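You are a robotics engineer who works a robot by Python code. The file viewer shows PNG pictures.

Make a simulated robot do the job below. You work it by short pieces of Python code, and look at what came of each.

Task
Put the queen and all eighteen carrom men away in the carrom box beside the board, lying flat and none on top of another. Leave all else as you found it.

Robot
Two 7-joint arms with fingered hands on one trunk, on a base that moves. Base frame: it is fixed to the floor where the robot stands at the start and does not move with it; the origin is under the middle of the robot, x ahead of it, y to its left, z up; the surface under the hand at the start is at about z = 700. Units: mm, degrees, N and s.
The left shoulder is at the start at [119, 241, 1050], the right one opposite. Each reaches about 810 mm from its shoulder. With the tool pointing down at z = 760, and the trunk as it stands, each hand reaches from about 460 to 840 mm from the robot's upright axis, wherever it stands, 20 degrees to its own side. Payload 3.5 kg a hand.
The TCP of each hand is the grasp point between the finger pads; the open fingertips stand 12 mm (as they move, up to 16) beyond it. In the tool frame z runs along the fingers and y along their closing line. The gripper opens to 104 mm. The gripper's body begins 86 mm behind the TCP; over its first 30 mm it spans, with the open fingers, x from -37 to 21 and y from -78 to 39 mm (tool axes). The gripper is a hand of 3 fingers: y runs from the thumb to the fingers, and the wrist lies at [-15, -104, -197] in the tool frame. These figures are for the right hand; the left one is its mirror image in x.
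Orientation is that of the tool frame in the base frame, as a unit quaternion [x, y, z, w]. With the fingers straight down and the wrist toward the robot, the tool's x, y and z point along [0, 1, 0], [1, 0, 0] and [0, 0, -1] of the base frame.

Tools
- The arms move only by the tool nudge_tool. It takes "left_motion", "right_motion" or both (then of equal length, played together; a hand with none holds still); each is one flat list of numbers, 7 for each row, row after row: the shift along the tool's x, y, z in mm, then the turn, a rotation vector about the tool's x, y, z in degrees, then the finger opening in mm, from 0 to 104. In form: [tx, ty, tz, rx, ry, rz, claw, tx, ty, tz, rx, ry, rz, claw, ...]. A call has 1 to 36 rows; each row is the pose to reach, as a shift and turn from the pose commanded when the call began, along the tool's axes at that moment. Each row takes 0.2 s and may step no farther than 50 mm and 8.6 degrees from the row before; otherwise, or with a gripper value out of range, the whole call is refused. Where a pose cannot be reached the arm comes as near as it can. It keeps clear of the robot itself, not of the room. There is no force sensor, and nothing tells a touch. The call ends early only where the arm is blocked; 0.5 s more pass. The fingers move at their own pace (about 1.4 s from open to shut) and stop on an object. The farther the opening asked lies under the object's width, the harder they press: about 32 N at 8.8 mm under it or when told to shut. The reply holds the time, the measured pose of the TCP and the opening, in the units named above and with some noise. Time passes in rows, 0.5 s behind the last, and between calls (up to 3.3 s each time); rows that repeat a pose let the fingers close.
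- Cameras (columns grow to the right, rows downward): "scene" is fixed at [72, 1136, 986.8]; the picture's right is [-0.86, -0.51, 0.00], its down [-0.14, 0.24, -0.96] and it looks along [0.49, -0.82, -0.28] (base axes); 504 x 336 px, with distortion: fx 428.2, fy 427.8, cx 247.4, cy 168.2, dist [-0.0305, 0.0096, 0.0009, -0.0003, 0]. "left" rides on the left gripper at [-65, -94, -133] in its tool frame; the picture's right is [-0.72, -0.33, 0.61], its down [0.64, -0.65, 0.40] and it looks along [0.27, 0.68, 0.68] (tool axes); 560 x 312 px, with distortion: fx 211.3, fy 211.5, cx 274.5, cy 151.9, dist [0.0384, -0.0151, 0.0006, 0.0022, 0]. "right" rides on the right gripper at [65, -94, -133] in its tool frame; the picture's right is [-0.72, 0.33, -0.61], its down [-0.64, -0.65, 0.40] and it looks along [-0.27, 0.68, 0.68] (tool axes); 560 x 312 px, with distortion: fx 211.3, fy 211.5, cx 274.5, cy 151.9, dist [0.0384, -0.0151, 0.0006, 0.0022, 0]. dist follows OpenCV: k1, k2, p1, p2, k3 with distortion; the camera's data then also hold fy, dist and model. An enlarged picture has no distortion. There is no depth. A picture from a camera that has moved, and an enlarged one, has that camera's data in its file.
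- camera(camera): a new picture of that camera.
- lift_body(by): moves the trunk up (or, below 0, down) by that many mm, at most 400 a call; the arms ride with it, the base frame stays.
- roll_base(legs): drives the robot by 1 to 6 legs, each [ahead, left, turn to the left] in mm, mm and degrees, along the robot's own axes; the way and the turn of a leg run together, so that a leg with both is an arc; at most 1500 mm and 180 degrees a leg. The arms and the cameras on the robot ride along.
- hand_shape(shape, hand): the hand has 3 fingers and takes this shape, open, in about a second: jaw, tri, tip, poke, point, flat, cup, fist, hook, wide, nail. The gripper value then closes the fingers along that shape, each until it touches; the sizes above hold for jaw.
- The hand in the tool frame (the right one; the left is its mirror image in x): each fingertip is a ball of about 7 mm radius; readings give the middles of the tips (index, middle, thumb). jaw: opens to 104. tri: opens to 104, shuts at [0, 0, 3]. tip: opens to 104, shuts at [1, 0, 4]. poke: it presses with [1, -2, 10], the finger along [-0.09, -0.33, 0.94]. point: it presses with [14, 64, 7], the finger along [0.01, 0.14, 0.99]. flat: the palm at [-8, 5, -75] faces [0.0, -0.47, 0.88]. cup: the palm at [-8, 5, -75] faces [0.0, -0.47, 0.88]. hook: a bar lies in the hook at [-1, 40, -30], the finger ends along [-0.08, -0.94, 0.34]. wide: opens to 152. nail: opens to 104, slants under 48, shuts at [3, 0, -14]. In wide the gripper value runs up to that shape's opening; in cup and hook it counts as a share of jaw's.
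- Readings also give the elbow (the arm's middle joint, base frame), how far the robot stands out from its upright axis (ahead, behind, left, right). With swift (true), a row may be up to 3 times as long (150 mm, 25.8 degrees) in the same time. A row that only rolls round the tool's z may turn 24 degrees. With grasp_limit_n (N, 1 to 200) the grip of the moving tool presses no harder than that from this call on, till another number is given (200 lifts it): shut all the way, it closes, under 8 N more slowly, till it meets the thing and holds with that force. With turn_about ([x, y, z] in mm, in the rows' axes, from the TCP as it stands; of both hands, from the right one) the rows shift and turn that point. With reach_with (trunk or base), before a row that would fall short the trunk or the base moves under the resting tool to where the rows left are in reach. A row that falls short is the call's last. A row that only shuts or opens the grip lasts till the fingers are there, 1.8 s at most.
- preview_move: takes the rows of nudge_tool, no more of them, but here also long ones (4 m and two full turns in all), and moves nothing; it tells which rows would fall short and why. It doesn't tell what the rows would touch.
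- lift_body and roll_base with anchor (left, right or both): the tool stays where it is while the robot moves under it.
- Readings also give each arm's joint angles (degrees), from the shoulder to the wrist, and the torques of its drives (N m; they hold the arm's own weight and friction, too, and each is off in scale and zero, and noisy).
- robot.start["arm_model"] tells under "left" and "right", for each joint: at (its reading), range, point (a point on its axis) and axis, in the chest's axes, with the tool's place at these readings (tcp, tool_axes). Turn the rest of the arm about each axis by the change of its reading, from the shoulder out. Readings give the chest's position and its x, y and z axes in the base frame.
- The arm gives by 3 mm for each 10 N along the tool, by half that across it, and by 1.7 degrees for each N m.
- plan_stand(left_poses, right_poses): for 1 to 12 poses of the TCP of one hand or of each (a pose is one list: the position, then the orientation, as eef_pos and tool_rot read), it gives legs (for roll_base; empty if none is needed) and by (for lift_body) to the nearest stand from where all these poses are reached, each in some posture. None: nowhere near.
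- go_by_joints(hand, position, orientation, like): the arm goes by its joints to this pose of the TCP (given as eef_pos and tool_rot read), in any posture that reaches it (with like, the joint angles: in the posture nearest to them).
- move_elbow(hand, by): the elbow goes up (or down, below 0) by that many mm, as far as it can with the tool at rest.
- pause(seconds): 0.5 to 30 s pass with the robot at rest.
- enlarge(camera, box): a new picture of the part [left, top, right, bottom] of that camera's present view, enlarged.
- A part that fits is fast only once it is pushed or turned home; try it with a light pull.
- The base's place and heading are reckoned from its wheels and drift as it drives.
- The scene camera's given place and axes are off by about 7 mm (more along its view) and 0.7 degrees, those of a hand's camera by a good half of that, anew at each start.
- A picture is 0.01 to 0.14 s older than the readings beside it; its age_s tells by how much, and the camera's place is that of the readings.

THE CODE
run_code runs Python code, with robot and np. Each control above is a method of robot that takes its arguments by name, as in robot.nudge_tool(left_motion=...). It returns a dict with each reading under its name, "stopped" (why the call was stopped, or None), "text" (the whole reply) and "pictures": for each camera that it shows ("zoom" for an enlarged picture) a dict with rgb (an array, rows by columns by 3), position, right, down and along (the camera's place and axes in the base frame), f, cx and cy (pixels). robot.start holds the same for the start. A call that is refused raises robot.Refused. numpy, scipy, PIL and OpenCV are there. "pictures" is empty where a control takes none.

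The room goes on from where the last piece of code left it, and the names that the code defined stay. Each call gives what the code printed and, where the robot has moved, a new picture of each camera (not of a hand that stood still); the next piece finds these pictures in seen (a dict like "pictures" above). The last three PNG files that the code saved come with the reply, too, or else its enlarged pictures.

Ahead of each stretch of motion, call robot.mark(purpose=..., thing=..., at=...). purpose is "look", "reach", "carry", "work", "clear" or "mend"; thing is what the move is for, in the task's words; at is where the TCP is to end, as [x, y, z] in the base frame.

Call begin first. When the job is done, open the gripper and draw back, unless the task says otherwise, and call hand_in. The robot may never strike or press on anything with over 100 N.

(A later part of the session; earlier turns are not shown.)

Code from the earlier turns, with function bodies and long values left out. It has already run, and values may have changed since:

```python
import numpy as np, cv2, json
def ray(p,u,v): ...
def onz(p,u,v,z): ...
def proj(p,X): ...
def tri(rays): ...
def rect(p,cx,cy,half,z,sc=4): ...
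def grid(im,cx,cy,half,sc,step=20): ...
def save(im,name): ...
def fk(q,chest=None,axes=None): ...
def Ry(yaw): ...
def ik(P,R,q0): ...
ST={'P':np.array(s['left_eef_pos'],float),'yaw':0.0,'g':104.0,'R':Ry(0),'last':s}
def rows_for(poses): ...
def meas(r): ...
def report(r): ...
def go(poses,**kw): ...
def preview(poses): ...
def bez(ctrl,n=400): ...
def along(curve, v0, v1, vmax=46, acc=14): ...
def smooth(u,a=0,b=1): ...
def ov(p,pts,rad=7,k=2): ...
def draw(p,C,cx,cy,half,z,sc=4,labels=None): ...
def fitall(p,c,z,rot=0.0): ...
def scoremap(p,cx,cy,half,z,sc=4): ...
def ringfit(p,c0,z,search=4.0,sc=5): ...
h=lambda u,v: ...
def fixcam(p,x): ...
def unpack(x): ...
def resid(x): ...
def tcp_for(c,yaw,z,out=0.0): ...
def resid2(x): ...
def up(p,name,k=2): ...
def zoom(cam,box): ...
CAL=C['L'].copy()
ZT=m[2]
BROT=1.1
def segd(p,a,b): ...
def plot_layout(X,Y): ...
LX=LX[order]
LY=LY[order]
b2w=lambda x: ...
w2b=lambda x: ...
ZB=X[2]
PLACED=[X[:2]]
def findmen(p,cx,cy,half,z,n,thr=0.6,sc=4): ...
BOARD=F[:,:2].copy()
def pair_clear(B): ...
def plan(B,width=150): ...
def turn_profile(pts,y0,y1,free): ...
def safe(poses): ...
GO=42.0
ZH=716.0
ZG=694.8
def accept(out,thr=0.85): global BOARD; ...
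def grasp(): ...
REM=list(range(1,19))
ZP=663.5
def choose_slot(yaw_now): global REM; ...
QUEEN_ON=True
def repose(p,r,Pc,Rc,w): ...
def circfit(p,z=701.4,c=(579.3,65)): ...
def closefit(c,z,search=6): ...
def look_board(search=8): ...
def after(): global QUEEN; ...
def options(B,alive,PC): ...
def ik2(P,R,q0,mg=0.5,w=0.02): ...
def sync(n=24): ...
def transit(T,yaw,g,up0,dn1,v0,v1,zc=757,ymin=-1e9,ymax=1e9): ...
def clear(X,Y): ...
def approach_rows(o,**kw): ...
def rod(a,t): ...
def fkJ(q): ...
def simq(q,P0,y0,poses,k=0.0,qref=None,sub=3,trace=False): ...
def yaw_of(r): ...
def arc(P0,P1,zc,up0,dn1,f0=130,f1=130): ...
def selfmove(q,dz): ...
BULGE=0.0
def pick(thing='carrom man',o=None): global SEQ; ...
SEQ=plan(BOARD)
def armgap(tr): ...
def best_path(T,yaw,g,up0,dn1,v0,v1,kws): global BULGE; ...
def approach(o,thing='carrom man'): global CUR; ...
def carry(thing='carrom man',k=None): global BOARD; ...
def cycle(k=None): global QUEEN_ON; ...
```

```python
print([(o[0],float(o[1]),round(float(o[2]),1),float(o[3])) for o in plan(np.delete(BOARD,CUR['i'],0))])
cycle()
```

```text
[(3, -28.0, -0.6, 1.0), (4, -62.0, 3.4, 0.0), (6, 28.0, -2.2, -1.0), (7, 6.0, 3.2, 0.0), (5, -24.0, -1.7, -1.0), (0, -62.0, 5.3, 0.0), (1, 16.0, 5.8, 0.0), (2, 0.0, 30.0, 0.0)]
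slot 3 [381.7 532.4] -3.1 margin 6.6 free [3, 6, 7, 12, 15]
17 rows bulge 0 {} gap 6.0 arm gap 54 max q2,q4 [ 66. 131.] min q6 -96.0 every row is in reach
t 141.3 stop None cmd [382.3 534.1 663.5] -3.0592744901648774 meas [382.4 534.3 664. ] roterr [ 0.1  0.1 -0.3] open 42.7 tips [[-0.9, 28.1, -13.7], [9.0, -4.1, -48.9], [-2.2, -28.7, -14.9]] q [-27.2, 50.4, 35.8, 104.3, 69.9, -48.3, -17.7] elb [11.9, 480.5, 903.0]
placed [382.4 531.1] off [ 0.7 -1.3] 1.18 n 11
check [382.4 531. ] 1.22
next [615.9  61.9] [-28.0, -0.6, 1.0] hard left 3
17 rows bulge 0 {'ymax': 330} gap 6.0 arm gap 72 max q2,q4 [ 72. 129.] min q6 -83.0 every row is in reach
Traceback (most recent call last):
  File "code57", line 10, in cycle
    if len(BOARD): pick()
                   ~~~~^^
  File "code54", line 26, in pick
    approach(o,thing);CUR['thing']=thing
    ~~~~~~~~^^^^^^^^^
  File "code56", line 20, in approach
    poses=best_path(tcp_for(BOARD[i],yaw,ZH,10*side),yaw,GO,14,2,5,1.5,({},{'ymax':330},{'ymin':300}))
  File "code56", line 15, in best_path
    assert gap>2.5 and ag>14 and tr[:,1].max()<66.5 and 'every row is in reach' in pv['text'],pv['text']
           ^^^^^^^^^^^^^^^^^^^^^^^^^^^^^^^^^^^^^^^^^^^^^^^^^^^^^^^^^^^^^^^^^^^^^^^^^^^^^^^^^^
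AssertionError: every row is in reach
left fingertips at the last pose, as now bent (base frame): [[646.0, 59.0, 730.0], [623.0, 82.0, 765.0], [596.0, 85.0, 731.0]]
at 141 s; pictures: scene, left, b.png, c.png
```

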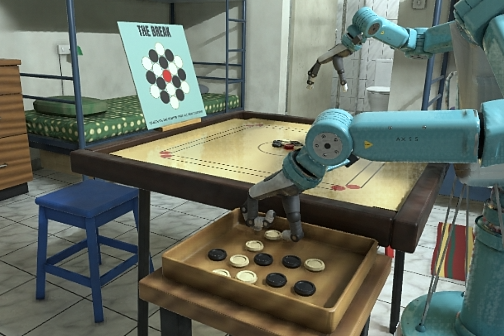

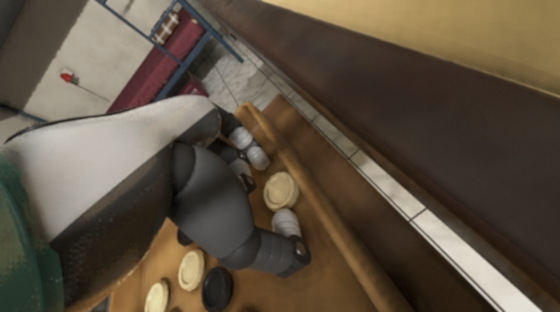

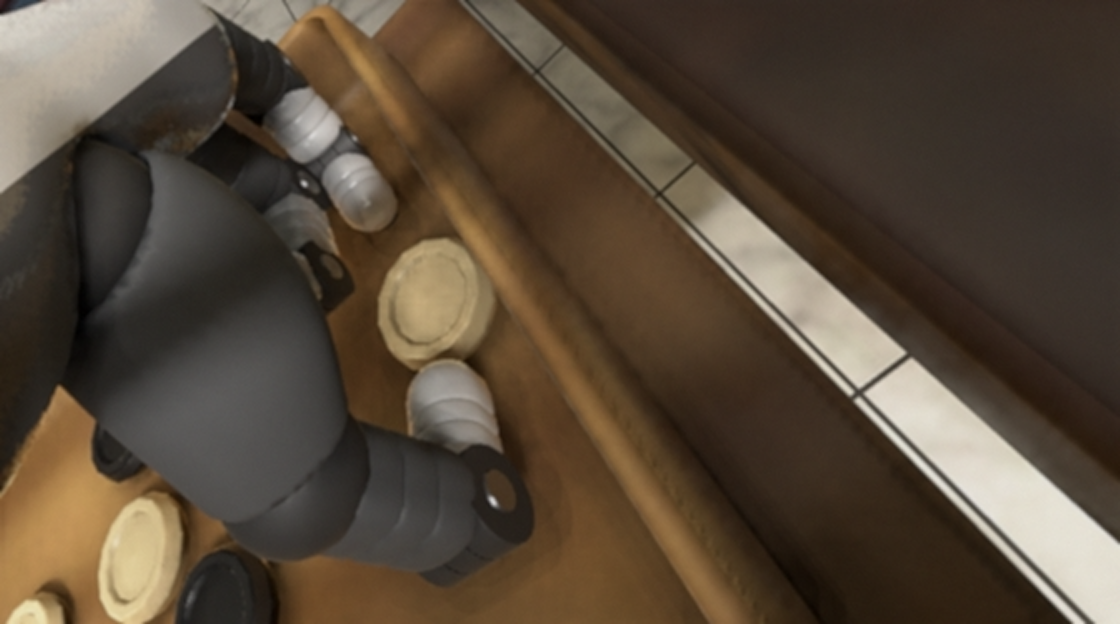

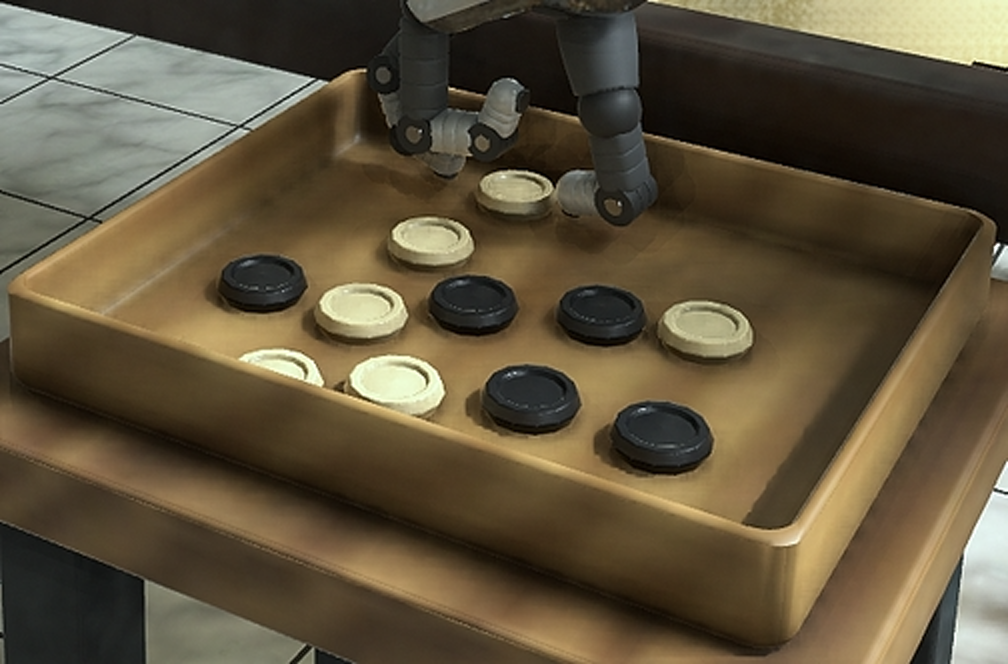

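```python
q0=np.array(ST['last']['left_joint angles']);o=SEQ[0]
for dz in (0,-20,-35,-50,-65):
    q=selfmove(q0,dz) if dz else q0
    poses=transit(tcp_for(BOARD[o[0]],o[1],ZH,10*o[3]),o[1],GO,14,2,5,1.5);tr=simq(q,ST['P'],ST['yaw'],poses,0.01,trace=True)
    print(dz,q,fkJ(q)[3],'max q2',tr[:,1].max().round(),'min elbow z',tr[:,9].min().round(),'arm gap',round(armgap(tr)),tr[-1])
```

```text
0 [-27.2  50.4  35.8 104.3  69.9 -48.3 -17.7] [ 13.1 483.1 903. ] max q2 74.0 min elbow z 849.0 arm gap 75 [ 59.3  18.4 -46.3  89.6  32.1 -72.2  17.8 333.8 315.8 849.4]
-20 [-22.6  45.9  36.9 104.4  67.5 -53.4 -20.3] [ 13.7 468.6 880.9] max q2 65.0 min elbow z 843.0 arm gap 68 [ 57.8  17.  -43.7  89.6  30.7 -73.3  15.9 330.2 309.5 843.4]
-35 [-19.6  43.1  37.8 104.4  65.9 -56.9 -22.1] [ 16.2 458.9 867.1] max q2 59.0 min elbow z 839.0 arm gap 61 [ 56.8  16.  -41.8  89.6  29.6 -74.1  14.5 327.7 304.6 839.3]
-50 [-16.1  39.9  39.1 104.4  63.9 -60.9 -24.3] [ 20.7 447.2 851.5] max q2 54.0 min elbow z 832.0 arm gap 53 [ 55.5  14.6 -39.5  89.6  28.3 -75.   12.7 324.5 298.4 834.3]
-65 [-12.7  36.7  40.5 104.4  61.8 -64.9 -26.6] [ 26.9 435.1 836.8] max q2 49.0 min elbow z 824.0 arm gap 46 [ 54.3  13.  -37.1  89.6  26.8 -76.   10.8 321.1 291.3 829.4]
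at 141 s; pictures: none, as the robot has not moved
```

```python
robot.mark(purpose='reach',thing='carrom man',at=[float(x) for x in tcp_for(BOARD[o[0]],o[1],ZG)])
r=robot.move_elbow(hand='left',by=-55);ST['last']=r;report(r)
Pm,Rm_=sync();ST['P']=Pm;ST['R']=Rm_
pick()
```

```text
t 142.3 stop None cmd [382.3 534.1 663.5] -3.0592744901648774 meas [382.2 534.3 664.1] roterr [ 0.   0.2 -0.3] open 43.1 tips [[-0.9, 28.1, -13.7], [9.2, -3.8, -47.2], [-2.2, -28.7, -14.9]] q [-14.4, 38.4, 39.9, 104.4, 62.9, -63.3, -25.6] elb [22.0, 440.9, 846.2]
commanded [381.7 534.6 664. ] was [382.3 534.1 663.5] rot [ 0.   0.1 -0. ] rms 0.5932882135104188
next [615.9  61.9] [-28.0, -0.6, 1.0] hard left 3
17 rows bulge 0 {} gap 6.7 arm gap 49 max q2,q4 [ 51. 127.] min q6 -86.0 every row is in reach
t 146.1 stop None cmd [622.5  72.3 716. ] -28.0 meas [622.8  71.3 715.8] roterr [-0.1  0.1  0. ] open 43.1 tips [[-0.9, 28.1, -13.7], [9.2, -3.8, -47.2], [-2.2, -28.7, -14.9]] q [54.4, 12.9, -37.3, 89.1, 26.9, -75.8, 10.8] elb [320.8, 291.1, 830.7]
hover fit [0.1 0.1 1.3] close [-0.1  0.1] 1.29 view shift [ 0.1 -0.8]
t 149.0 stop None cmd [617.8  63.5 694.8] -28.0 meas [617.8  62.  694.9] roterr [-0.3  0.2  0. ] open 26.5 tips [[-2.1, 19.0, -14.2], [9.4, -4.4, -51.6], [-2.1, -22.3, -15.3]] q [52.4, 12.1, -38.4, 87.8, 25.0, -73.0, 11.2] elb [314.7, 285.0, 823.9]
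tip gap 41.3 mid [ -2.1  -1.7 -14.8] man in tool [ -0.4  -1.6 -14.5] 1.04
[[-0.5, 0.3, 1.5], [-0.5, -0.7, 1.2], [0.5, -0.1, 1.2], [0.7, 0.7, 1.0], [0.3, -1.1, 1.0], [-0.7, -0.9, 1.4], [0.3, -0.5, 1.1], [0.7, -0.1, 1.2]]
at 149 s; pictures: scene, left, b.png, a.png
```

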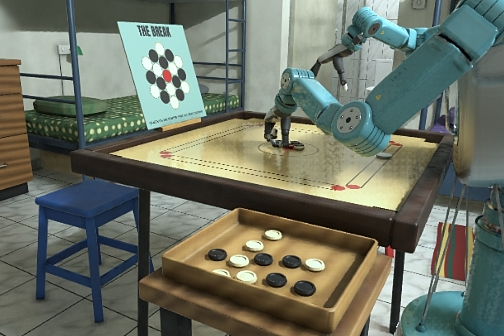

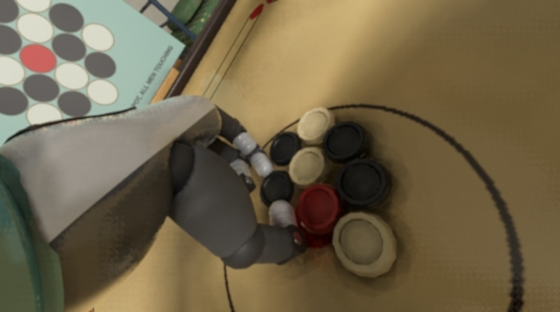

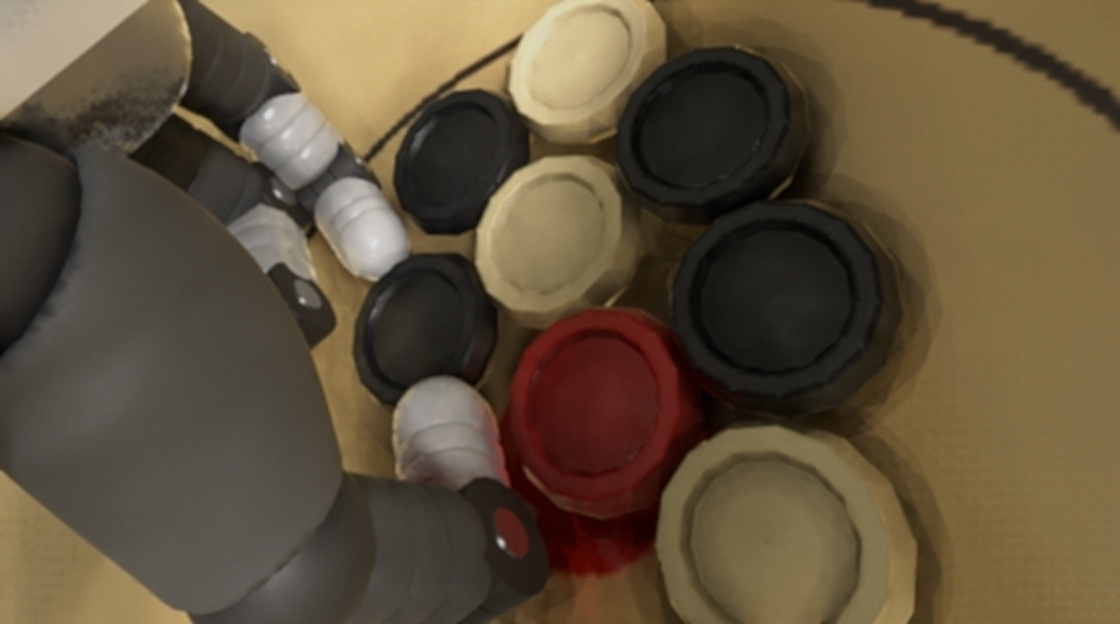

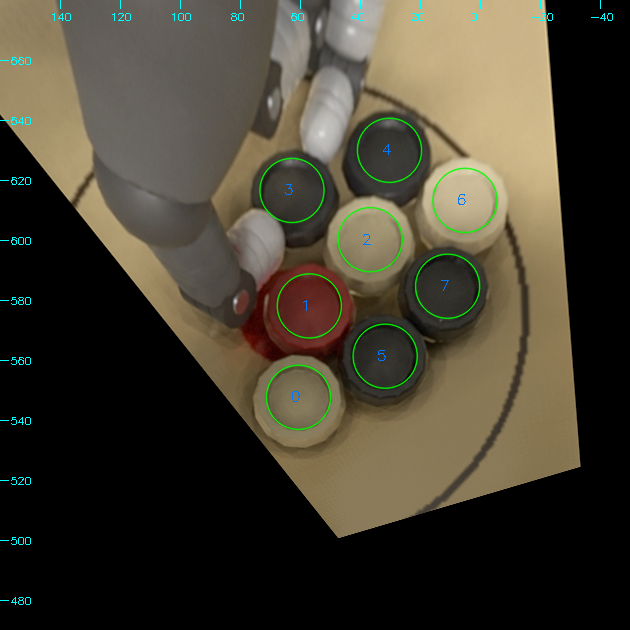

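```python
import itertools
k0=choose_slot(ST['yaw']);B2=np.delete(BOARD,CUR['i'],0);S2=plan(B2);print([(o[0],float(o[1]),round(float(o[2]),1),float(o[3])) for o in S2])
print([(k,b2w(LX[k]).round(),round(LY[k])) for k in REM])
Pb=np.array([w2b(p) for p in PLACED])
def feas(order):
    XX=np.vstack([Pb,LX[order]]);YY=np.r_[np.zeros(len(Pb)),LY[order]];mm,fm,w=clear(XX,YY);I,J=np.tril_indices(len(XX),-1);return fm[I>=len(Pb)].min()
py=[ST['yaw']]+[float(o[1]) for o in S2];py[-1]=28
c=[]
for perm in itertools.permutations(REM):
    y=LY[list(perm)];d=np.r_[y-py,y[:-1]-py[1:]];c.append(((d**2).sum(),perm))
c.sort();good=[]
for cost,perm in c[:6000]:
    if feas(list(perm))>4.5: good.append(perm)
    if len(good)>=6: break
def simall(perm,S2):
    global BULGE
    keep=dict(ST);q=ST['last']['left_joint angles'];out=[]
    for n,k in enumerate(perm):
        legs=[(np.r_[b2w(LX[k]),ZP],LY[k]+BROT,16,2.5,1)]
        if n<len(S2): o=S2[n];legs.append((tcp_for(B2[o[0]],py[n+1],ZG),py[n+1],20,5,1.5))
        for T,y,dn,v0,v1 in legs:
            for BULGE in (0,60,120):
                ps=transit(T,y,0,14,dn,v0,v1);tr=simq(q,ST['P'],ST['yaw'],ps,0.01,sub=2,trace=True)
                if tr[:,3].max()<136: break
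            q=tr[-1,:7];ST.update(P=T,yaw=y);out.append((int(tr[:,1].max()),int(armgap(tr))))
    ST.update(keep);BULGE=0;return out
for perm in good: print(perm,round(feas(list(perm)),1),simall(perm,S2))
```

```text
slot 7 [277.9 689.2] -9.6 margin 6.6 free [6, 7, 10, 12, 15]
[(3, -62.0, 2.6, 0.0), (5, 28.0, -2.1, -1.0), (6, 8.0, 2.7, 0.0), (4, -24.0, -0.3, -1.0), (0, -62.0, 4.7, 0.0), (1, 18.0, 6.1, 0.0), (2, 0.0, 30.0, 0.0)]
[(6, array([348., 562.]), -6), (7, array([278., 689.]), -11), (10, array([309., 532.]), -6), (12, array([289., 624.]), 9), (15, array([425., 578.]), 72), (16, array([238., 630.]), 85), (17, array([246., 574.]), 69), (18, array([274., 549.]), 25)]
(10, 12, 16, 18, 7, 6, 17, 15) 6.9 [(53, 42), (61, 70), (67, 73), (59, 55), (39, 20), (39, 32), (45, 38), (50, 42), (60, 42), (64, 68), (73, 70), (68, 53), (50, 50), (46, 46), (39, 21)]
(10, 12, 15, 18, 7, 6, 16, 17) 6.9 [(53, 42), (61, 70), (67, 73), (59, 55), (42, 28), (41, 21), (46, 40), (51, 43), (61, 43), (65, 69), (74, 71), (69, 54), (47, 39), (42, 33), (42, 37)]
(7, 10, 15, 18, 6, 12, 16, 17) 6.9 [(55, 48), (57, 69), (62, 65), (59, 53), (39, 21), (38, 14), (43, 32), (48, 40), (56, 40), (64, 68), (75, 70), (65, 54), (47, 38), (42, 33), (42, 37)]
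(6, 10, 15, 18, 7, 12, 16, 17) 6.9 [(53, 46), (59, 71), (65, 70), (62, 56), (41, 26), (40, 19), (45, 38), (50, 42), (60, 42), (64, 68), (73, 68), (64, 53), (46, 37), (41, 31), (41, 35)]
(10, 12, 16, 18, 7, 6, 15, 17) 6.9 [(53, 42), (61, 70), (67, 73), (59, 55), (39, 20), (39, 32), (45, 38), (50, 42), (60, 42), (64, 68), (73, 70), (68, 53), (48, 40), (46, 38), (42, 36)]
(10, 6, 15, 18, 7, 12, 16, 17) 6.9 [(53, 42), (61, 70), (68, 75), (65, 62), (42, 29), (41, 22), (46, 41), (52, 44), (61, 44), (65, 70), (74, 69), (65, 54), (46, 38), (42, 33), (42, 36)]
at 149 s; pictures: none, as the robot has not moved
```

```python
for lo_ in (-36,-46):
    YAWS=np.arange(lo_,29,2.0);S2=plan(B2);print([(o[0],float(o[1]),round(float(o[2]),1),float(o[3])) for o in S2])
    py=[ST['yaw']]+[float(o[1]) for o in S2];py[-1]=20
    c=[]
    for perm in itertools.permutations(REM):
        y=LY[list(perm)];d=np.r_[y-py,y[:-1]-py[1:]];c.append(((d**2).sum(),perm))
    c.sort();good=[]
    for cost,perm in c[:6000]:
        if feas(list(perm))>4.5: good.append(perm)
        if len(good)>=5: break
    for perm in good: print(perm,round(feas(list(perm)),1),simall(perm,S2))
```

```text
[(0, 28.0, -3.2, 1.0), (5, 24.0, -4.5, -1.0), (6, -2.0, -0.7, -1.0), (4, -36.0, 6.2, 0.0), (2, 28.0, -1.1, 1.0), (1, 0.0, 6.2, 0.0), (3, 0.0, 30.0, 0.0)]
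(12, 16, 10, 7, 6, 17, 18, 15) 6.9 [(52, 43), (50, 34), (29, 0), (27, -6), (32, 0), (37, 16), (46, 19), (45, 20), (46, 25), (49, 43), (36, 23), (36, 24), (43, 33), (44, 43), (35, 13)]
(12, 16, 6, 7, 10, 17, 18, 15) 6.9 [(52, 43), (50, 34), (29, 0), (27, -6), (36, 5), (39, 21), (46, 18), (45, 19), (46, 35), (44, 31), (34, 17), (34, 19), (41, 30), (42, 40), (34, 11)]
(12, 16, 10, 6, 7, 17, 18, 15) 6.9 [(52, 43), (50, 34), (29, 0), (27, -6), (32, 0), (37, 16), (42, 21), (43, 27), (51, 35), (52, 44), (38, 28), (38, 28), (45, 35), (46, 46), (36, 16)]
(10, 15, 12, 7, 6, 16, 18, 17) 6.9 [(53, 42), (53, 34), (34, 5), (33, 7), (35, 6), (39, 20), (46, 24), (46, 25), (48, 30), (51, 45), (30, 4), (28, 0), (38, 25), (40, 34), (32, 15)]
(6, 15, 12, 7, 10, 16, 18, 17) 6.9 [(53, 46), (53, 34), (34, 4), (33, 6), (35, 5), (39, 20), (46, 24), (46, 24), (48, 38), (47, 35), (28, 0), (26, -5), (36, 19), (37, 28), (30, 10)]
[(3, -46.0, -3.7, 1.0), (5, 28.0, -2.1, -1.0), (6, 8.0, 2.7, 0.0), (0, 28.0, -3.2, 1.0), (4, -36.0, 6.2, 0.0), (1, 18.0, 6.1, 0.0), (2, 0.0, 30.0, 0.0)]
(7, 10, 15, 18, 12, 6, 16, 17) 6.9 [(55, 48), (55, 60), (60, 57), (59, 55), (40, 22), (38, 16), (43, 34), (44, 29), (45, 19), (54, 49), (62, 48), (63, 50), (44, 32), (40, 26), (40, 33)]
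(7, 10, 18, 15, 12, 6, 16, 17) 6.9 [(55, 48), (55, 60), (60, 57), (59, 55), (51, 48), (54, 54), (42, 24), (40, 16), (38, 7), (47, 43), (54, 42), (57, 45), (40, 22), (36, 16), (36, 23)]
(7, 12, 16, 17, 10, 6, 18, 15) 6.9 [(55, 48), (55, 60), (59, 57), (56, 50), (35, 13), (36, 23), (34, 16), (32, 11), (40, 6), (49, 45), (56, 43), (59, 47), (53, 48), (54, 57), (42, 27)]
(7, 12, 16, 17, 6, 10, 18, 15) 6.9 [(55, 48), (55, 60), (59, 57), (56, 50), (35, 13), (36, 23), (34, 16), (32, 11), (42, 12), (45, 31), (52, 42), (50, 40), (47, 41), (49, 49), (38, 18)]
(7, 10, 15, 18, 6, 12, 16, 17) 6.9 [(55, 48), (55, 60), (60, 57), (59, 55), (40, 22), (38, 16), (43, 34), (44, 29), (49, 26), (52, 46), (58, 49), (54, 45), (39, 21), (36, 15), (36, 21)]
at 149 s; pictures: none, as the robot has not moved
```

```python
YAWS=np.arange(-46,29,2.0);REM=[7,10,15,18,12,6,16,17]
cycle(7)
```

```text
slot 7 [277.9 689.2] -9.6 margin 6.6 free [7, 10, 15, 12, 6]
22 rows bulge 0 {} gap 7.1 arm gap 49 max q2,q4 [ 55. 127.] min q6 -86.0 every row is in reach
t 154.9 stop None cmd [279.1 690.2 663.5] -9.610740567256412 meas [278.5 689.4 663.2] roterr [ 0.3 -0.2 -0.2] open 41.6 tips [[-1.3, 27.7, -14.8], [9.2, -3.8, -48.0], [-1.9, -29.0, -14.9]] q [-14.5, 47.7, 56.7, 64.8, 85.3, -74.4, -70.6] elb [40.7, 478.5, 883.0]
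placed [276.6 687.5] off [-1.3 -1.7] 1.11 n 12
check [276.3 687. ] 1.27
next [629.9  30.2] [-46.0, -3.7, 1.0] hard left 3
22 rows bulge 0 {} gap 7.1 arm gap 61 max q2,q4 [ 56. 123.] min q6 -81.0 every row is in reach
t 159.7 stop None cmd [639.4  38.  716. ] -46.0 meas [640.   38.3 716.7] roterr [ 0.3 -0.   0.3] open 42.1 tips [[-1.3, 27.7, -14.8], [9.0, -4.0, -46.9], [-1.9, -29.0, -14.9]] q [62.6, 10.6, -41.8, 75.8, 41.9, -69.5, -8.2] elb [349.2, 276.4, 862.3]
hover fit [ 0.9 -0.9  1.2] close [ 0.6 -0.6] 1.28 view shift [ 0.9 -1.1]
t 162.5 stop None cmd [632.7  30.6 694.8] -46.0 meas [632.6  30.5 695.8] roterr [ 0.3 -0.   0.3] open 24.5 tips [[-2.0, 17.0, -14.0], [9.2, -4.0, -49.3], [-2.1, -22.8, -14.9]] q [60.4, 9.9, -42.7, 75.4, 40.2, -67.1, -7.9] elb [344.5, 270.7, 848.9]
tip gap 39.8 mid [ -2.   -2.9 -14.4] man in tool [ -1.6  -1.2 -13.6] 1.0
[[0.3, 0.3, 1.2], [0.1, 0.7, 1.4], [-2.9, -4.1, 1.2], [0.5, 0.3, 1.0], [-0.1, 0.7, 1.4], [-0.3, 0.7, 1.2], [-3.5, -3.3, 1.3]]
at 162 s; pictures: scene, left, c.png, b.png, a.png
```

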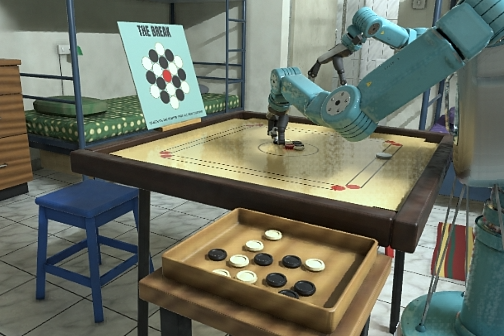

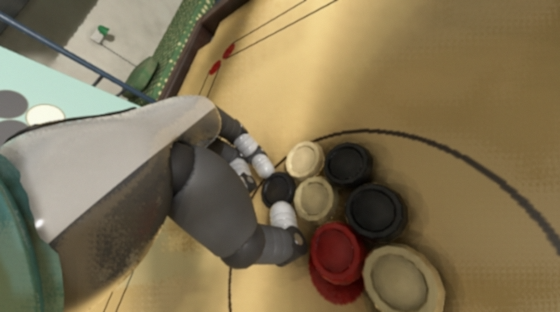

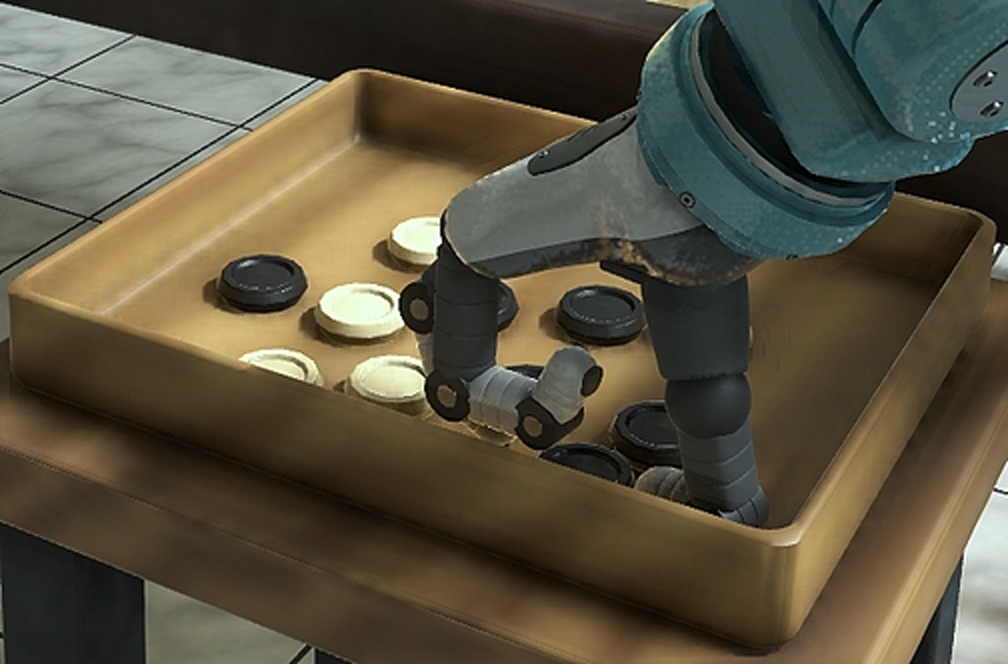

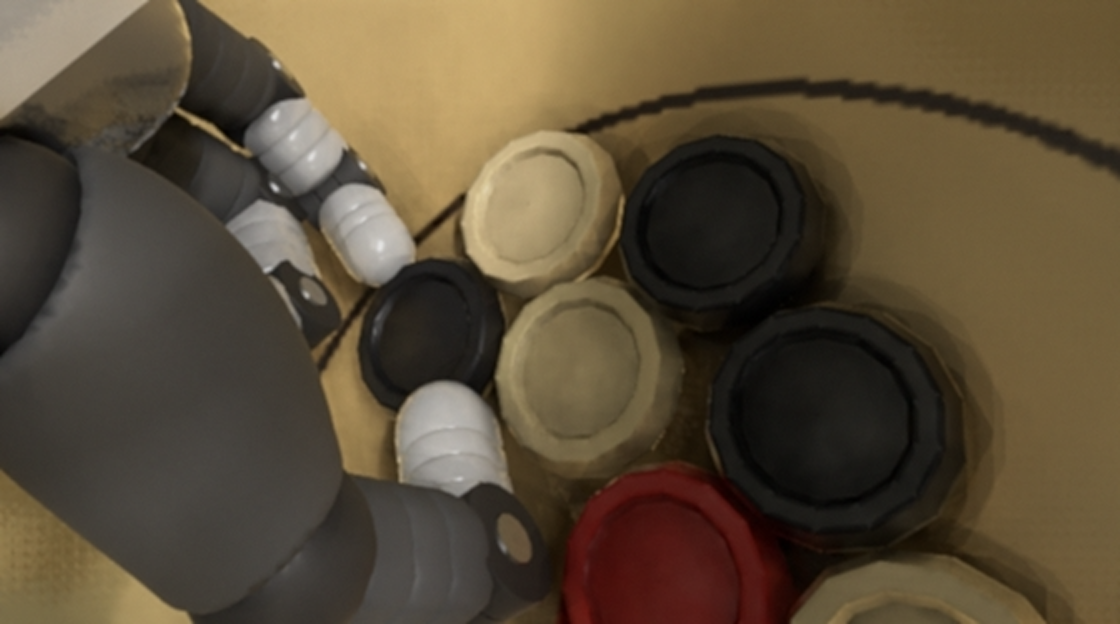

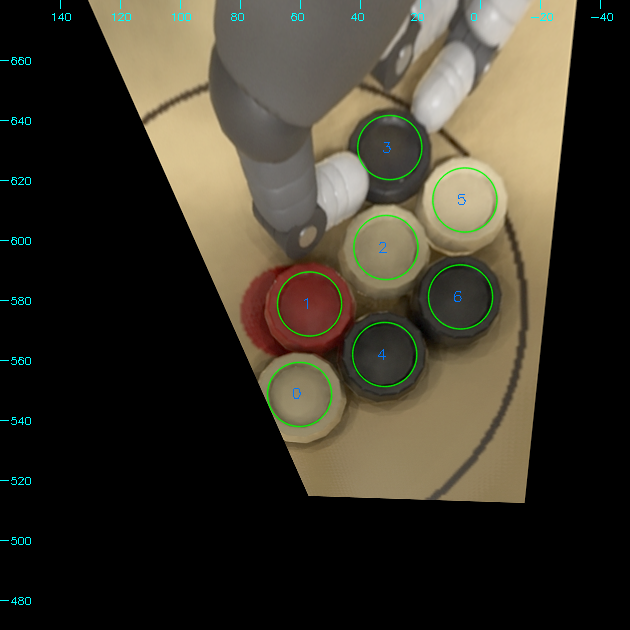

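```python
th=CUR['thing'];r=carry(th,10);up(zoom('scene',[160,200,380,330]),'c.png')
cc,sc_=closefit(PLACED[-1],ZB,5);print(cc,sc_);PLACED[-1]=cc
S2=plan(BOARD);print(BOARD);print([(o[0],float(o[1]),round(float(o[2]),1),float(o[3])) for o in S2])
PC=pair_clear(BOARD);print([(o[0],float(o[1]),round(float(o[2]),1),float(o[3])) for o in options(BOARD,tuple(range(6)),PC)])
```

```text
slot 10 [309.3 532.5] -4.4 margin 6.6 free [10, 15, 12, 6]
19 rows bulge 0 {} gap 7.6 arm gap 59 max q2,q4 [ 61. 133.] min q6 -82.0 every row is in reach
t 167.4 stop None cmd [311.2 534.1 663.5] -4.422452736810753 meas [313.7 534.7 663.2] roterr [-0.1 -0.2 -0. ] open 41.8 tips [[-1.6, 28.3, -14.6], [9.2, -4.0, -49.3], [-1.8, -28.6, -15.0]] q [-29.7, 33.9, 48.5, 110.0, 71.7, -59.0, -32.7] elb [-38.5, 426.8, 872.2]
placed [311.6 533. ] off [2.3 0.5] 1.19 n 13
[311.6 532.5] 1.2397860288619995
[[548.5  60.1]
 [578.7  56.8]
 [597.5  31.3]
 [561.8  31.7]
 [613.3   5. ]
 [581.    6.5]]
[(0, 28.0, -3.6, 1.0), (1, 0.0, 4.7, 0.0), (4, 28.0, -4.3, -1.0), (2, -46.0, 4.7, 0.0), (3, 4.0, 6.1, 0.0), (5, 0.0, 30.0, 0.0)]
[(0, 28.0, -3.6, 1.0), (1, -30.0, -8.5, 1.0), (4, 28.0, -4.3, -1.0), (5, -28.0, -7.4, -1.0)]
at 167 s; pictures: scene, left, b.png, c.png
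```

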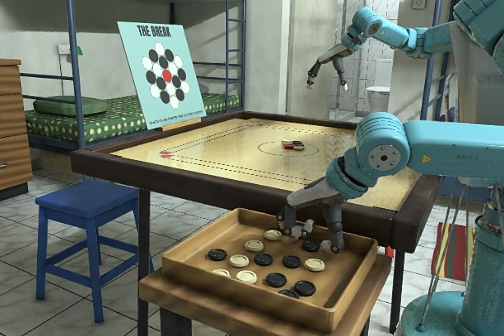

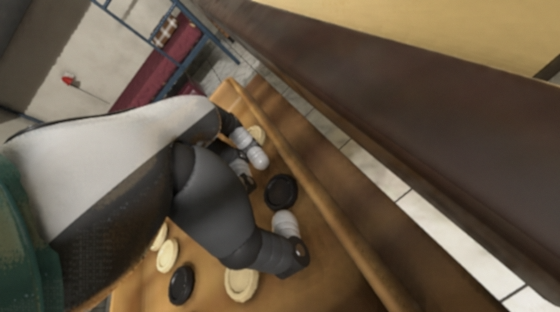

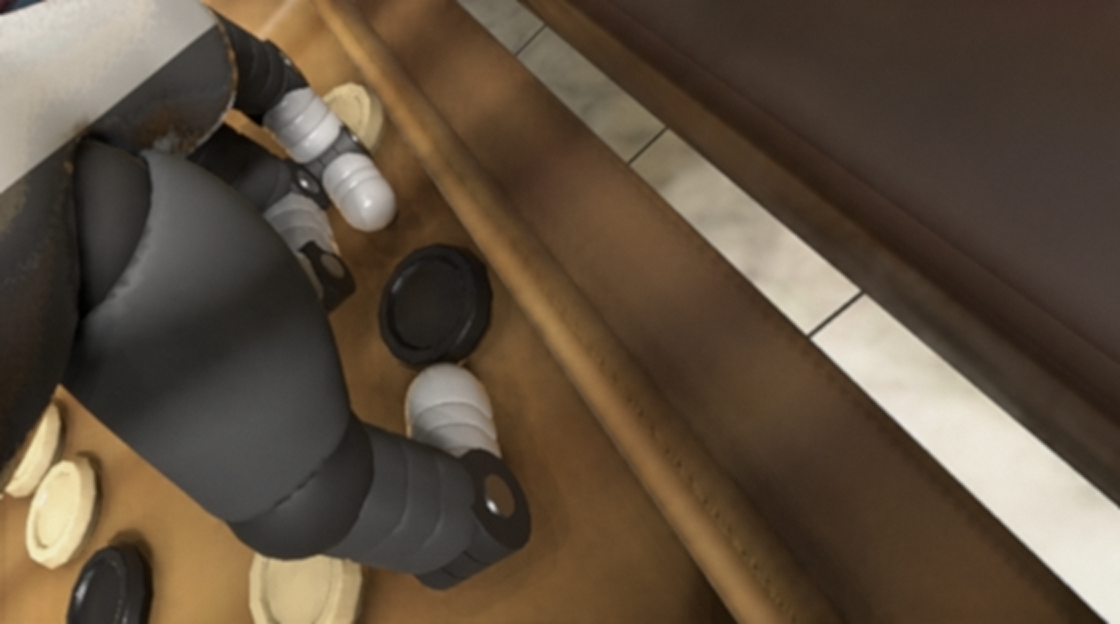

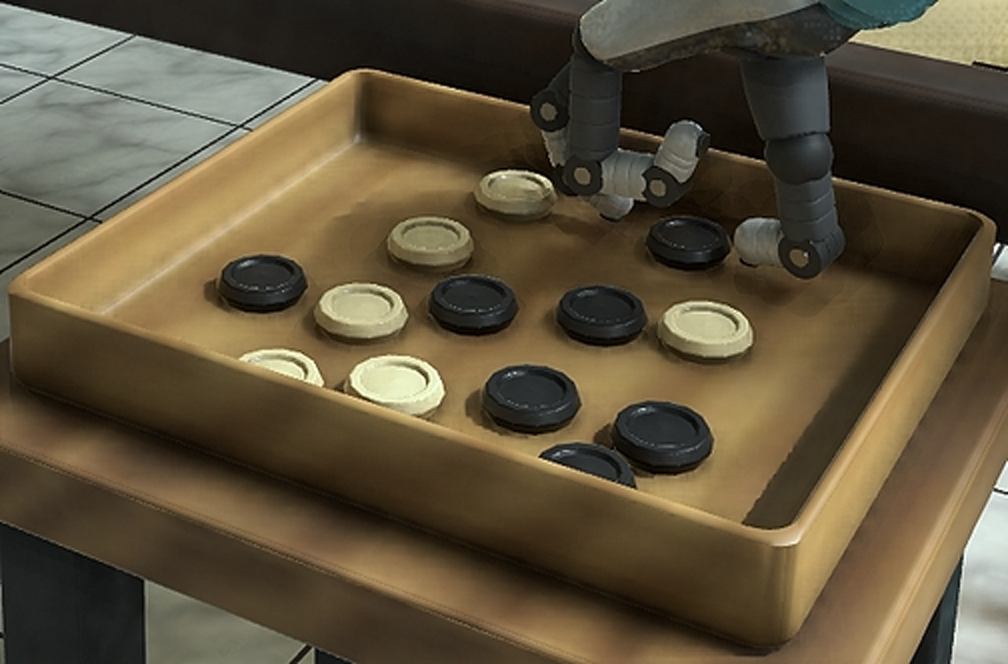

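```python
pick()
```

```text
next [548.5  60.1] [28.0, -3.6, 1.0] hard left 2
17 rows bulge 60 {'ymax': 330} gap 8.2 arm gap 39 max q2,q4 [ 60. 130.] min q6 -112.0 every row is in reach
t 171.2 stop None cmd [543.6  71.5 716. ] 28.0 meas [542.6  70.6 714.8] roterr [ 0.   0.3 -0.3] open 42.0 tips [[-1.6, 28.3, -14.6], [9.3, -4.0, -47.3], [-1.8, -28.6, -15.0]] q [48.0, 5.2, -48.6, 102.7, -9.0, -109.8, 69.1] elb [295.1, 246.2, 805.8]
hover fit [-0.9  0.9  1.4] close [-0.9  0.8] 1.5 view shift [-0.7  0.8]
t 174.2 stop None cmd [547.7  63.2 694.8] 28.0 meas [547.   64.1 695.1] roterr [-0.   0.2  0.2] open 25.4 tips [[-1.8, 18.7, -14.6], [8.6, -4.2, -51.9], [-2.4, -22.8, -14.9]] q [47.1, 4.1, -49.3, 98.5, -10.2, -106.2, 70.7] elb [291.8, 239.2, 798.3]
tip gap 41.5 mid [ -2.1  -2.1 -14.8] man in tool [ -5.2  -3.2 -14.3] 0.97
[[-1.1, -2.7, 1.1], [-2.1, -6.9, 1.2], [0.5, -3.1, 1.3], [-2.7, -6.9, 1.2], [-0.5, -2.5, 1.3], [-1.9, -2.5, 1.3]]
at 174 s; pictures: scene, left, b.png, a.png
```

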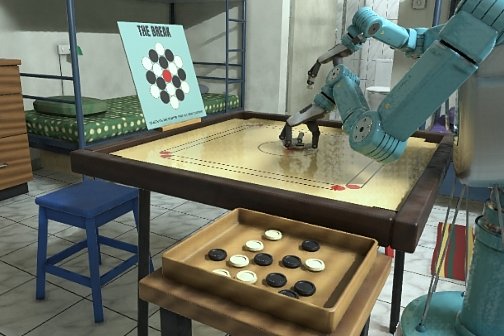

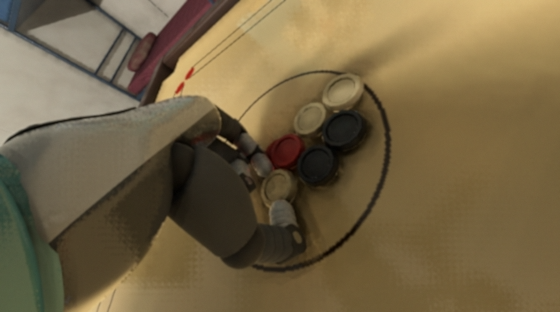

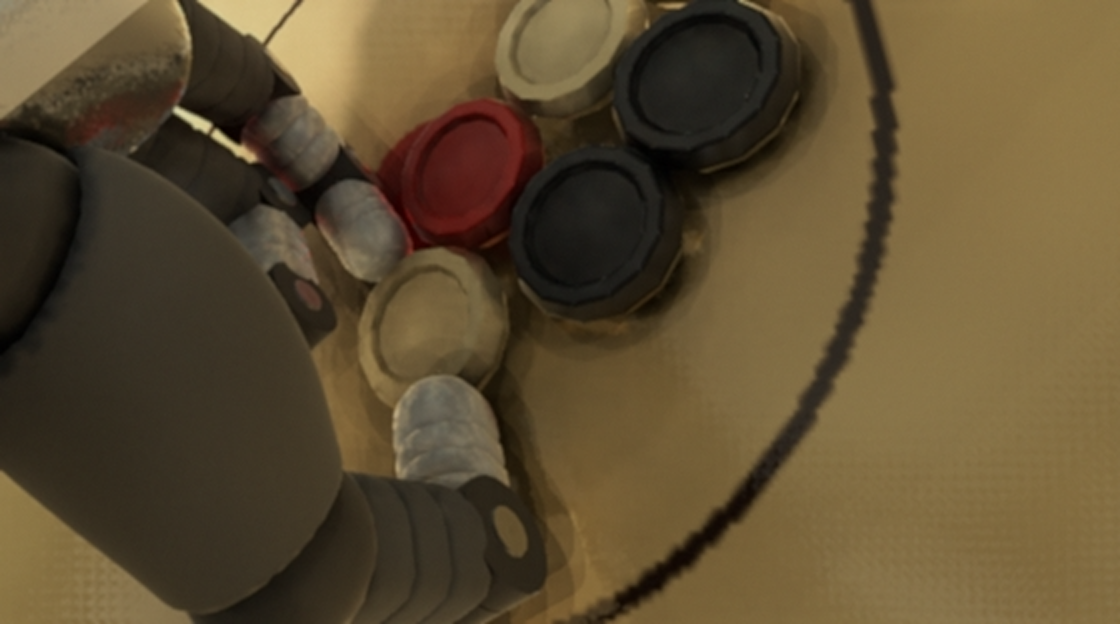

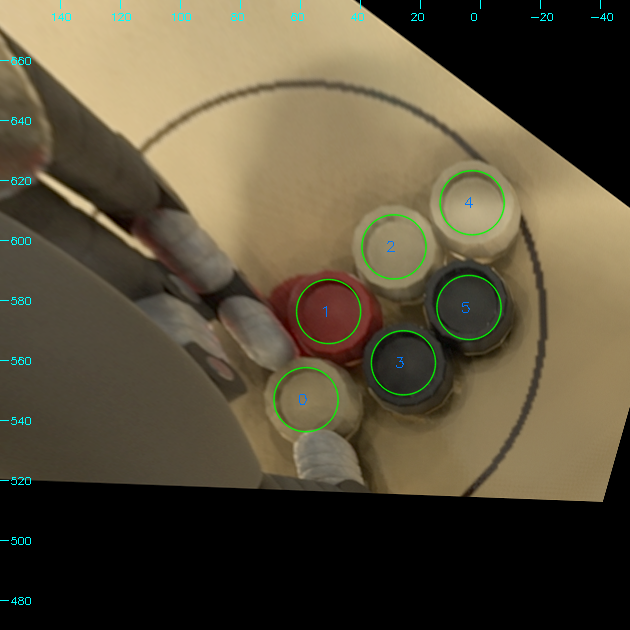

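```python
P,R=meas(ST['last']);cc,sc_=closefit(BOARD[CUR['i']],ZT);CUR['rel']=R.T@(np.r_[cc,ZT]-P);print(CUR['rel'],sc_)
print([(o[0],float(o[1]),round(float(o[2]),1),float(o[3])) for o in plan(np.delete(BOARD,CUR['i'],0))])
cycle(15)
```

```text
[ -5.5  -3.3 -14.3] 1.1331837177276611
[(0, 4.0, 2.6, 0.0), (1, -24.0, -2.9, 1.0), (2, 14.0, 6.2, 0.0), (4, -46.0, 3.7, 0.0), (3, 0.0, 30.0, 0.0)]
slot 15 [425.5 577.8] 73.0 margin 6.6 free [15, 18, 12, 6]
19 rows bulge 120 {'ymin': 250} gap 9.9 arm gap 37 max q2,q4 [ 44. 110.] min q6 -111.0 every row is in reach
t 179.3 stop None cmd [422.2 580.  663.5] 73.00592477762581 meas [422.4 579.1 662.8] roterr [ 0.2 -0.1  0.1] open 41.1 tips [[-0.9, 27.9, -14.5], [9.1, -3.9, -48.0], [-1.3, -29.4, -14.1]] q [4.1, 42.2, 17.6, 104.3, 9.9, -86.4, 67.9] elb [98.9, 450.0, 832.0]
placed [428.  578.3] off [2.5 0.5] 1.24 n 14
check [428. 578.] 1.24
next [576.1  50.4] [4.0, 2.6, 0.0] hard left 1
18 rows bulge 30 {} gap 9.5 arm gap 40 max q2,q4 [ 46. 121.] min q6 -111.0 every row is in reach
t 183.2 stop None cmd [577.   52.8 716. ] 4.0 meas [576.   53.4 717.4] roterr [-0.1 -0.2  0.1] open 41.4 tips [[-0.9, 27.9, -14.5], [9.1, -4.4, -46.8], [-1.3, -29.4, -14.1]] q [54.3, 11.5, -51.4, 99.8, 6.5, -93.3, 55.3] elb [317.7, 278.8, 827.3]
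hover fit [2.9 0.3 1.1] close [2.4 0.4] 1.3 view shift [1.7 0.3]
t 185.7 stop None cmd [578.7  53.1 694.8] 4.0 meas [577.5  54.8 696. ] roterr [-0.2 -0.3  0.1] open 23.5 tips [[-2.6, 18.5, -13.0], [9.5, -4.0, -50.6], [-1.9, -22.1, -15.5]] q [52.7, 11.6, -52.0, 97.3, 5.1, -89.6, 55.8] elb [314.0, 280.4, 821.0]
tip gap 40.7 mid [ -2.2  -1.8 -14.2] man in tool [ -2.4   1.1 -13.4] 0.9
[[0.7, 1.9, 0.9], [1.5, 1.7, 1.2], [0.5, 2.1, 1.1], [1.5, 1.7, 1.1], [2.1, 2.3, 1.2]]
at 186 s; pictures: scene, left, c.png, b.png, a.png
```

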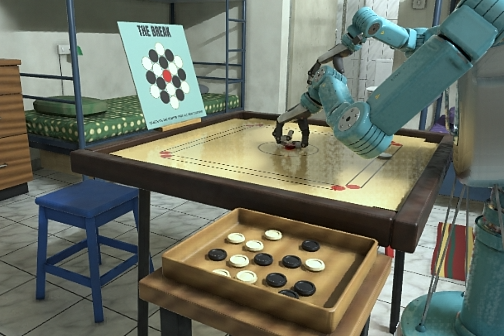

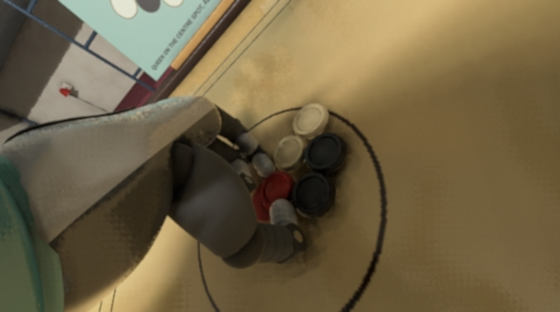

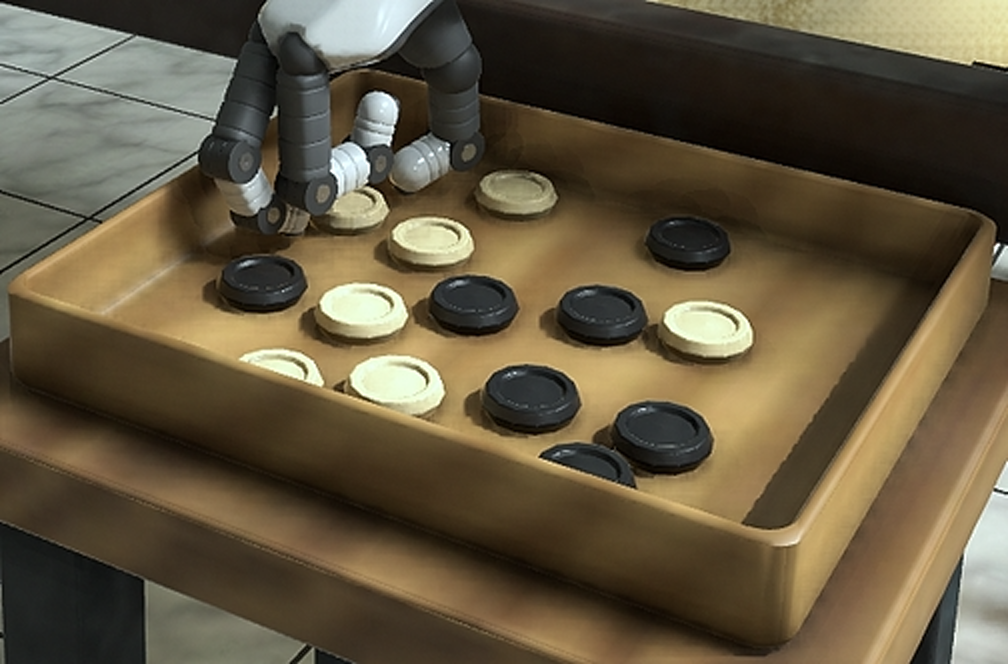

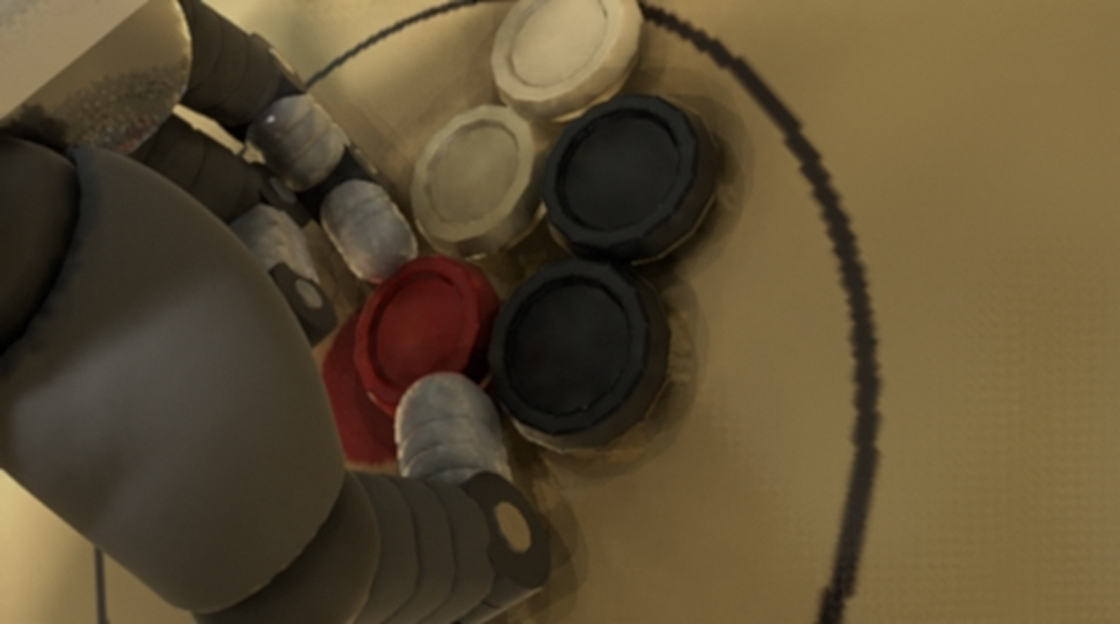

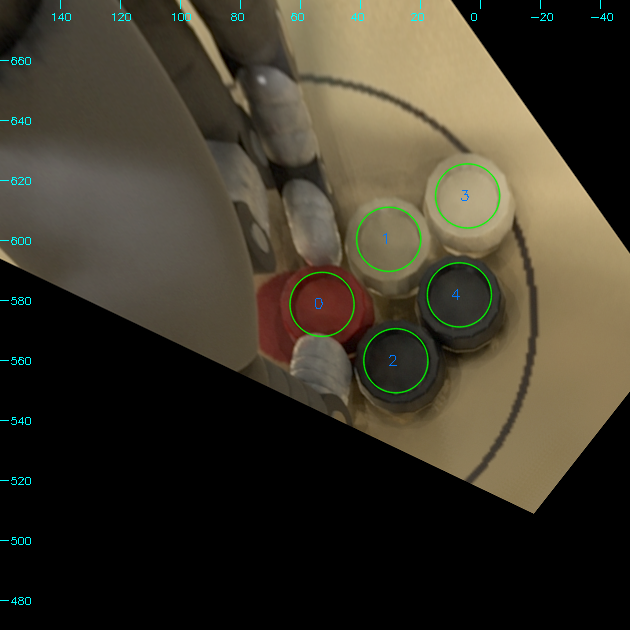

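```python
print(CUR['thing']);k0=choose_slot(ST['yaw']);B2=np.delete(BOARD,CUR['i'],0);S2=plan(B2);print([(o[0],float(o[1]),round(float(o[2]),1),float(o[3])) for o in S2])
print([(k,b2w(LX[k]).round(),round(LY[k])) for k in REM])
Pb=np.array([w2b(p) for p in PLACED]);py=[ST['yaw']]+[float(o[1]) for o in S2];py[-1]=14
c=[]
for perm in itertools.permutations(REM):
    y=LY[list(perm)];d=np.r_[y-py,y[:-1]-py[1:]];c.append(((d**2).sum(),perm))
c.sort();n=0
for cost,perm in c:
    if feas(list(perm))>4.5: print(perm,round(cost),round(feas(list(perm)),1),simall(perm,S2));n+=1
    if n>=8: break
```

```text
queen
slot 12 [288.9 623.8] 10.5 margin 6.6 free [18, 12, 6]
[(2, 28.0, -2.8, -1.0), (0, -38.0, 6.1, 0.0), (1, 16.0, 6.2, 0.0), (3, 0.0, 30.0, 0.0)]
[(18, array([274., 549.]), 25), (12, array([289., 624.]), 9), (6, array([348., 562.]), -6), (16, array([238., 630.]), 85), (17, array([246., 574.]), 69)]
(18, 12, 6, 16, 17) 17359 7.0 [(64, 56), (62, 66), (59, 49), (62, 62), (70, 63), (71, 51), (47, 46), (43, 41), (40, 29)]
(18, 6, 12, 16, 17) 17731 7.0 [(64, 56), (62, 66), (63, 56), (68, 68), (72, 64), (69, 52), (48, 48), (44, 42), (41, 31)]
(12, 18, 6, 16, 17) 18683 7.0 [(68, 56), (64, 62), (57, 57), (62, 68), (73, 66), (73, 52), (48, 47), (44, 42), (41, 31)]
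(12, 6, 18, 16, 17) 19433 7.0 [(68, 56), (64, 62), (64, 57), (69, 68), (70, 69), (65, 52), (48, 47), (44, 42), (41, 31)]
(6, 18, 12, 16, 17) 20357 7.0 [(70, 52), (72, 67), (58, 58), (63, 69), (72, 64), (69, 52), (48, 48), (44, 42), (41, 31)]
(6, 12, 18, 16, 17) 20735 7.0 [(70, 52), (72, 67), (60, 52), (64, 63), (67, 67), (63, 51), (47, 45), (43, 40), (40, 29)]
(12, 16, 6, 18, 17) 23456 7.0 [(68, 56), (64, 62), (44, 30), (44, 42), (61, 55), (62, 46), (54, 47), (55, 56), (43, 37)]
(12, 6, 16, 18, 17) 25638 7.0 [(68, 56), (64, 62), (64, 57), (69, 68), (59, 69), (49, 46), (55, 48), (56, 57), (44, 39)]
at 186 s; pictures: none, as the robot has not moved
```

```python
outs=[]
for cost,perm in c:
    if feas(list(perm))>3.5:
        sm=simall(perm,S2);outs.append((max(a for a,b in sm),min(b for a,b in sm),round(cost),perm,round(float(feas(list(perm))),1),sm))
for o_ in sorted(outs)[:10]: print(o_)
```

```text
(64, 32, 29167, (18, 12, 16, 17, 6), 7.0, [(64, 56), (62, 66), (59, 49), (62, 62), (56, 65), (46, 44), (43, 36), (41, 32), (51, 38)])
(64, 39, 26815, (18, 12, 16, 6, 17), 7.0, [(64, 56), (62, 66), (59, 49), (62, 62), (56, 65), (46, 44), (59, 45), (62, 57), (44, 39)])
(68, 30, 23456, (12, 16, 6, 18, 17), 7.0, [(68, 56), (64, 62), (44, 30), (44, 42), (61, 55), (62, 46), (54, 47), (55, 56), (43, 37)])
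(68, 30, 26213, (12, 16, 6, 17, 18), 7.0, [(68, 56), (64, 62), (44, 30), (44, 42), (61, 55), (62, 46), (45, 39), (42, 35), (47, 40)])
(68, 30, 26707, (12, 16, 18, 6, 17), 7.0, [(68, 56), (64, 62), (44, 30), (44, 42), (57, 54), (55, 44), (59, 46), (62, 58), (44, 40)])
(68, 30, 29059, (12, 16, 18, 17, 6), 7.0, [(68, 56), (64, 62), (44, 30), (44, 42), (57, 54), (55, 44), (44, 36), (41, 33), (51, 39)])
(68, 30, 33651, (12, 16, 17, 18, 6), 7.0, [(68, 56), (64, 62), (44, 30), (44, 42), (51, 56), (42, 35), (47, 39), (49, 48), (53, 42)])
(68, 30, 34057, (12, 16, 17, 6, 18), 7.0, [(68, 56), (64, 62), (44, 30), (44, 42), (51, 56), (42, 35), (53, 38), (56, 50), (49, 44)])
(68, 35, 30491, (12, 18, 16, 17, 6), 7.0, [(68, 56), (64, 62), (57, 57), (62, 68), (58, 68), (48, 45), (45, 39), (42, 35), (52, 41)])
(68, 42, 28139, (12, 18, 16, 6, 17), 7.0, [(68, 56), (64, 62), (57, 57), (62, 68), (58, 68), (48, 45), (60, 47), (64, 58), (45, 42)])
at 186 s; pictures: none, as the robot has not moved
```

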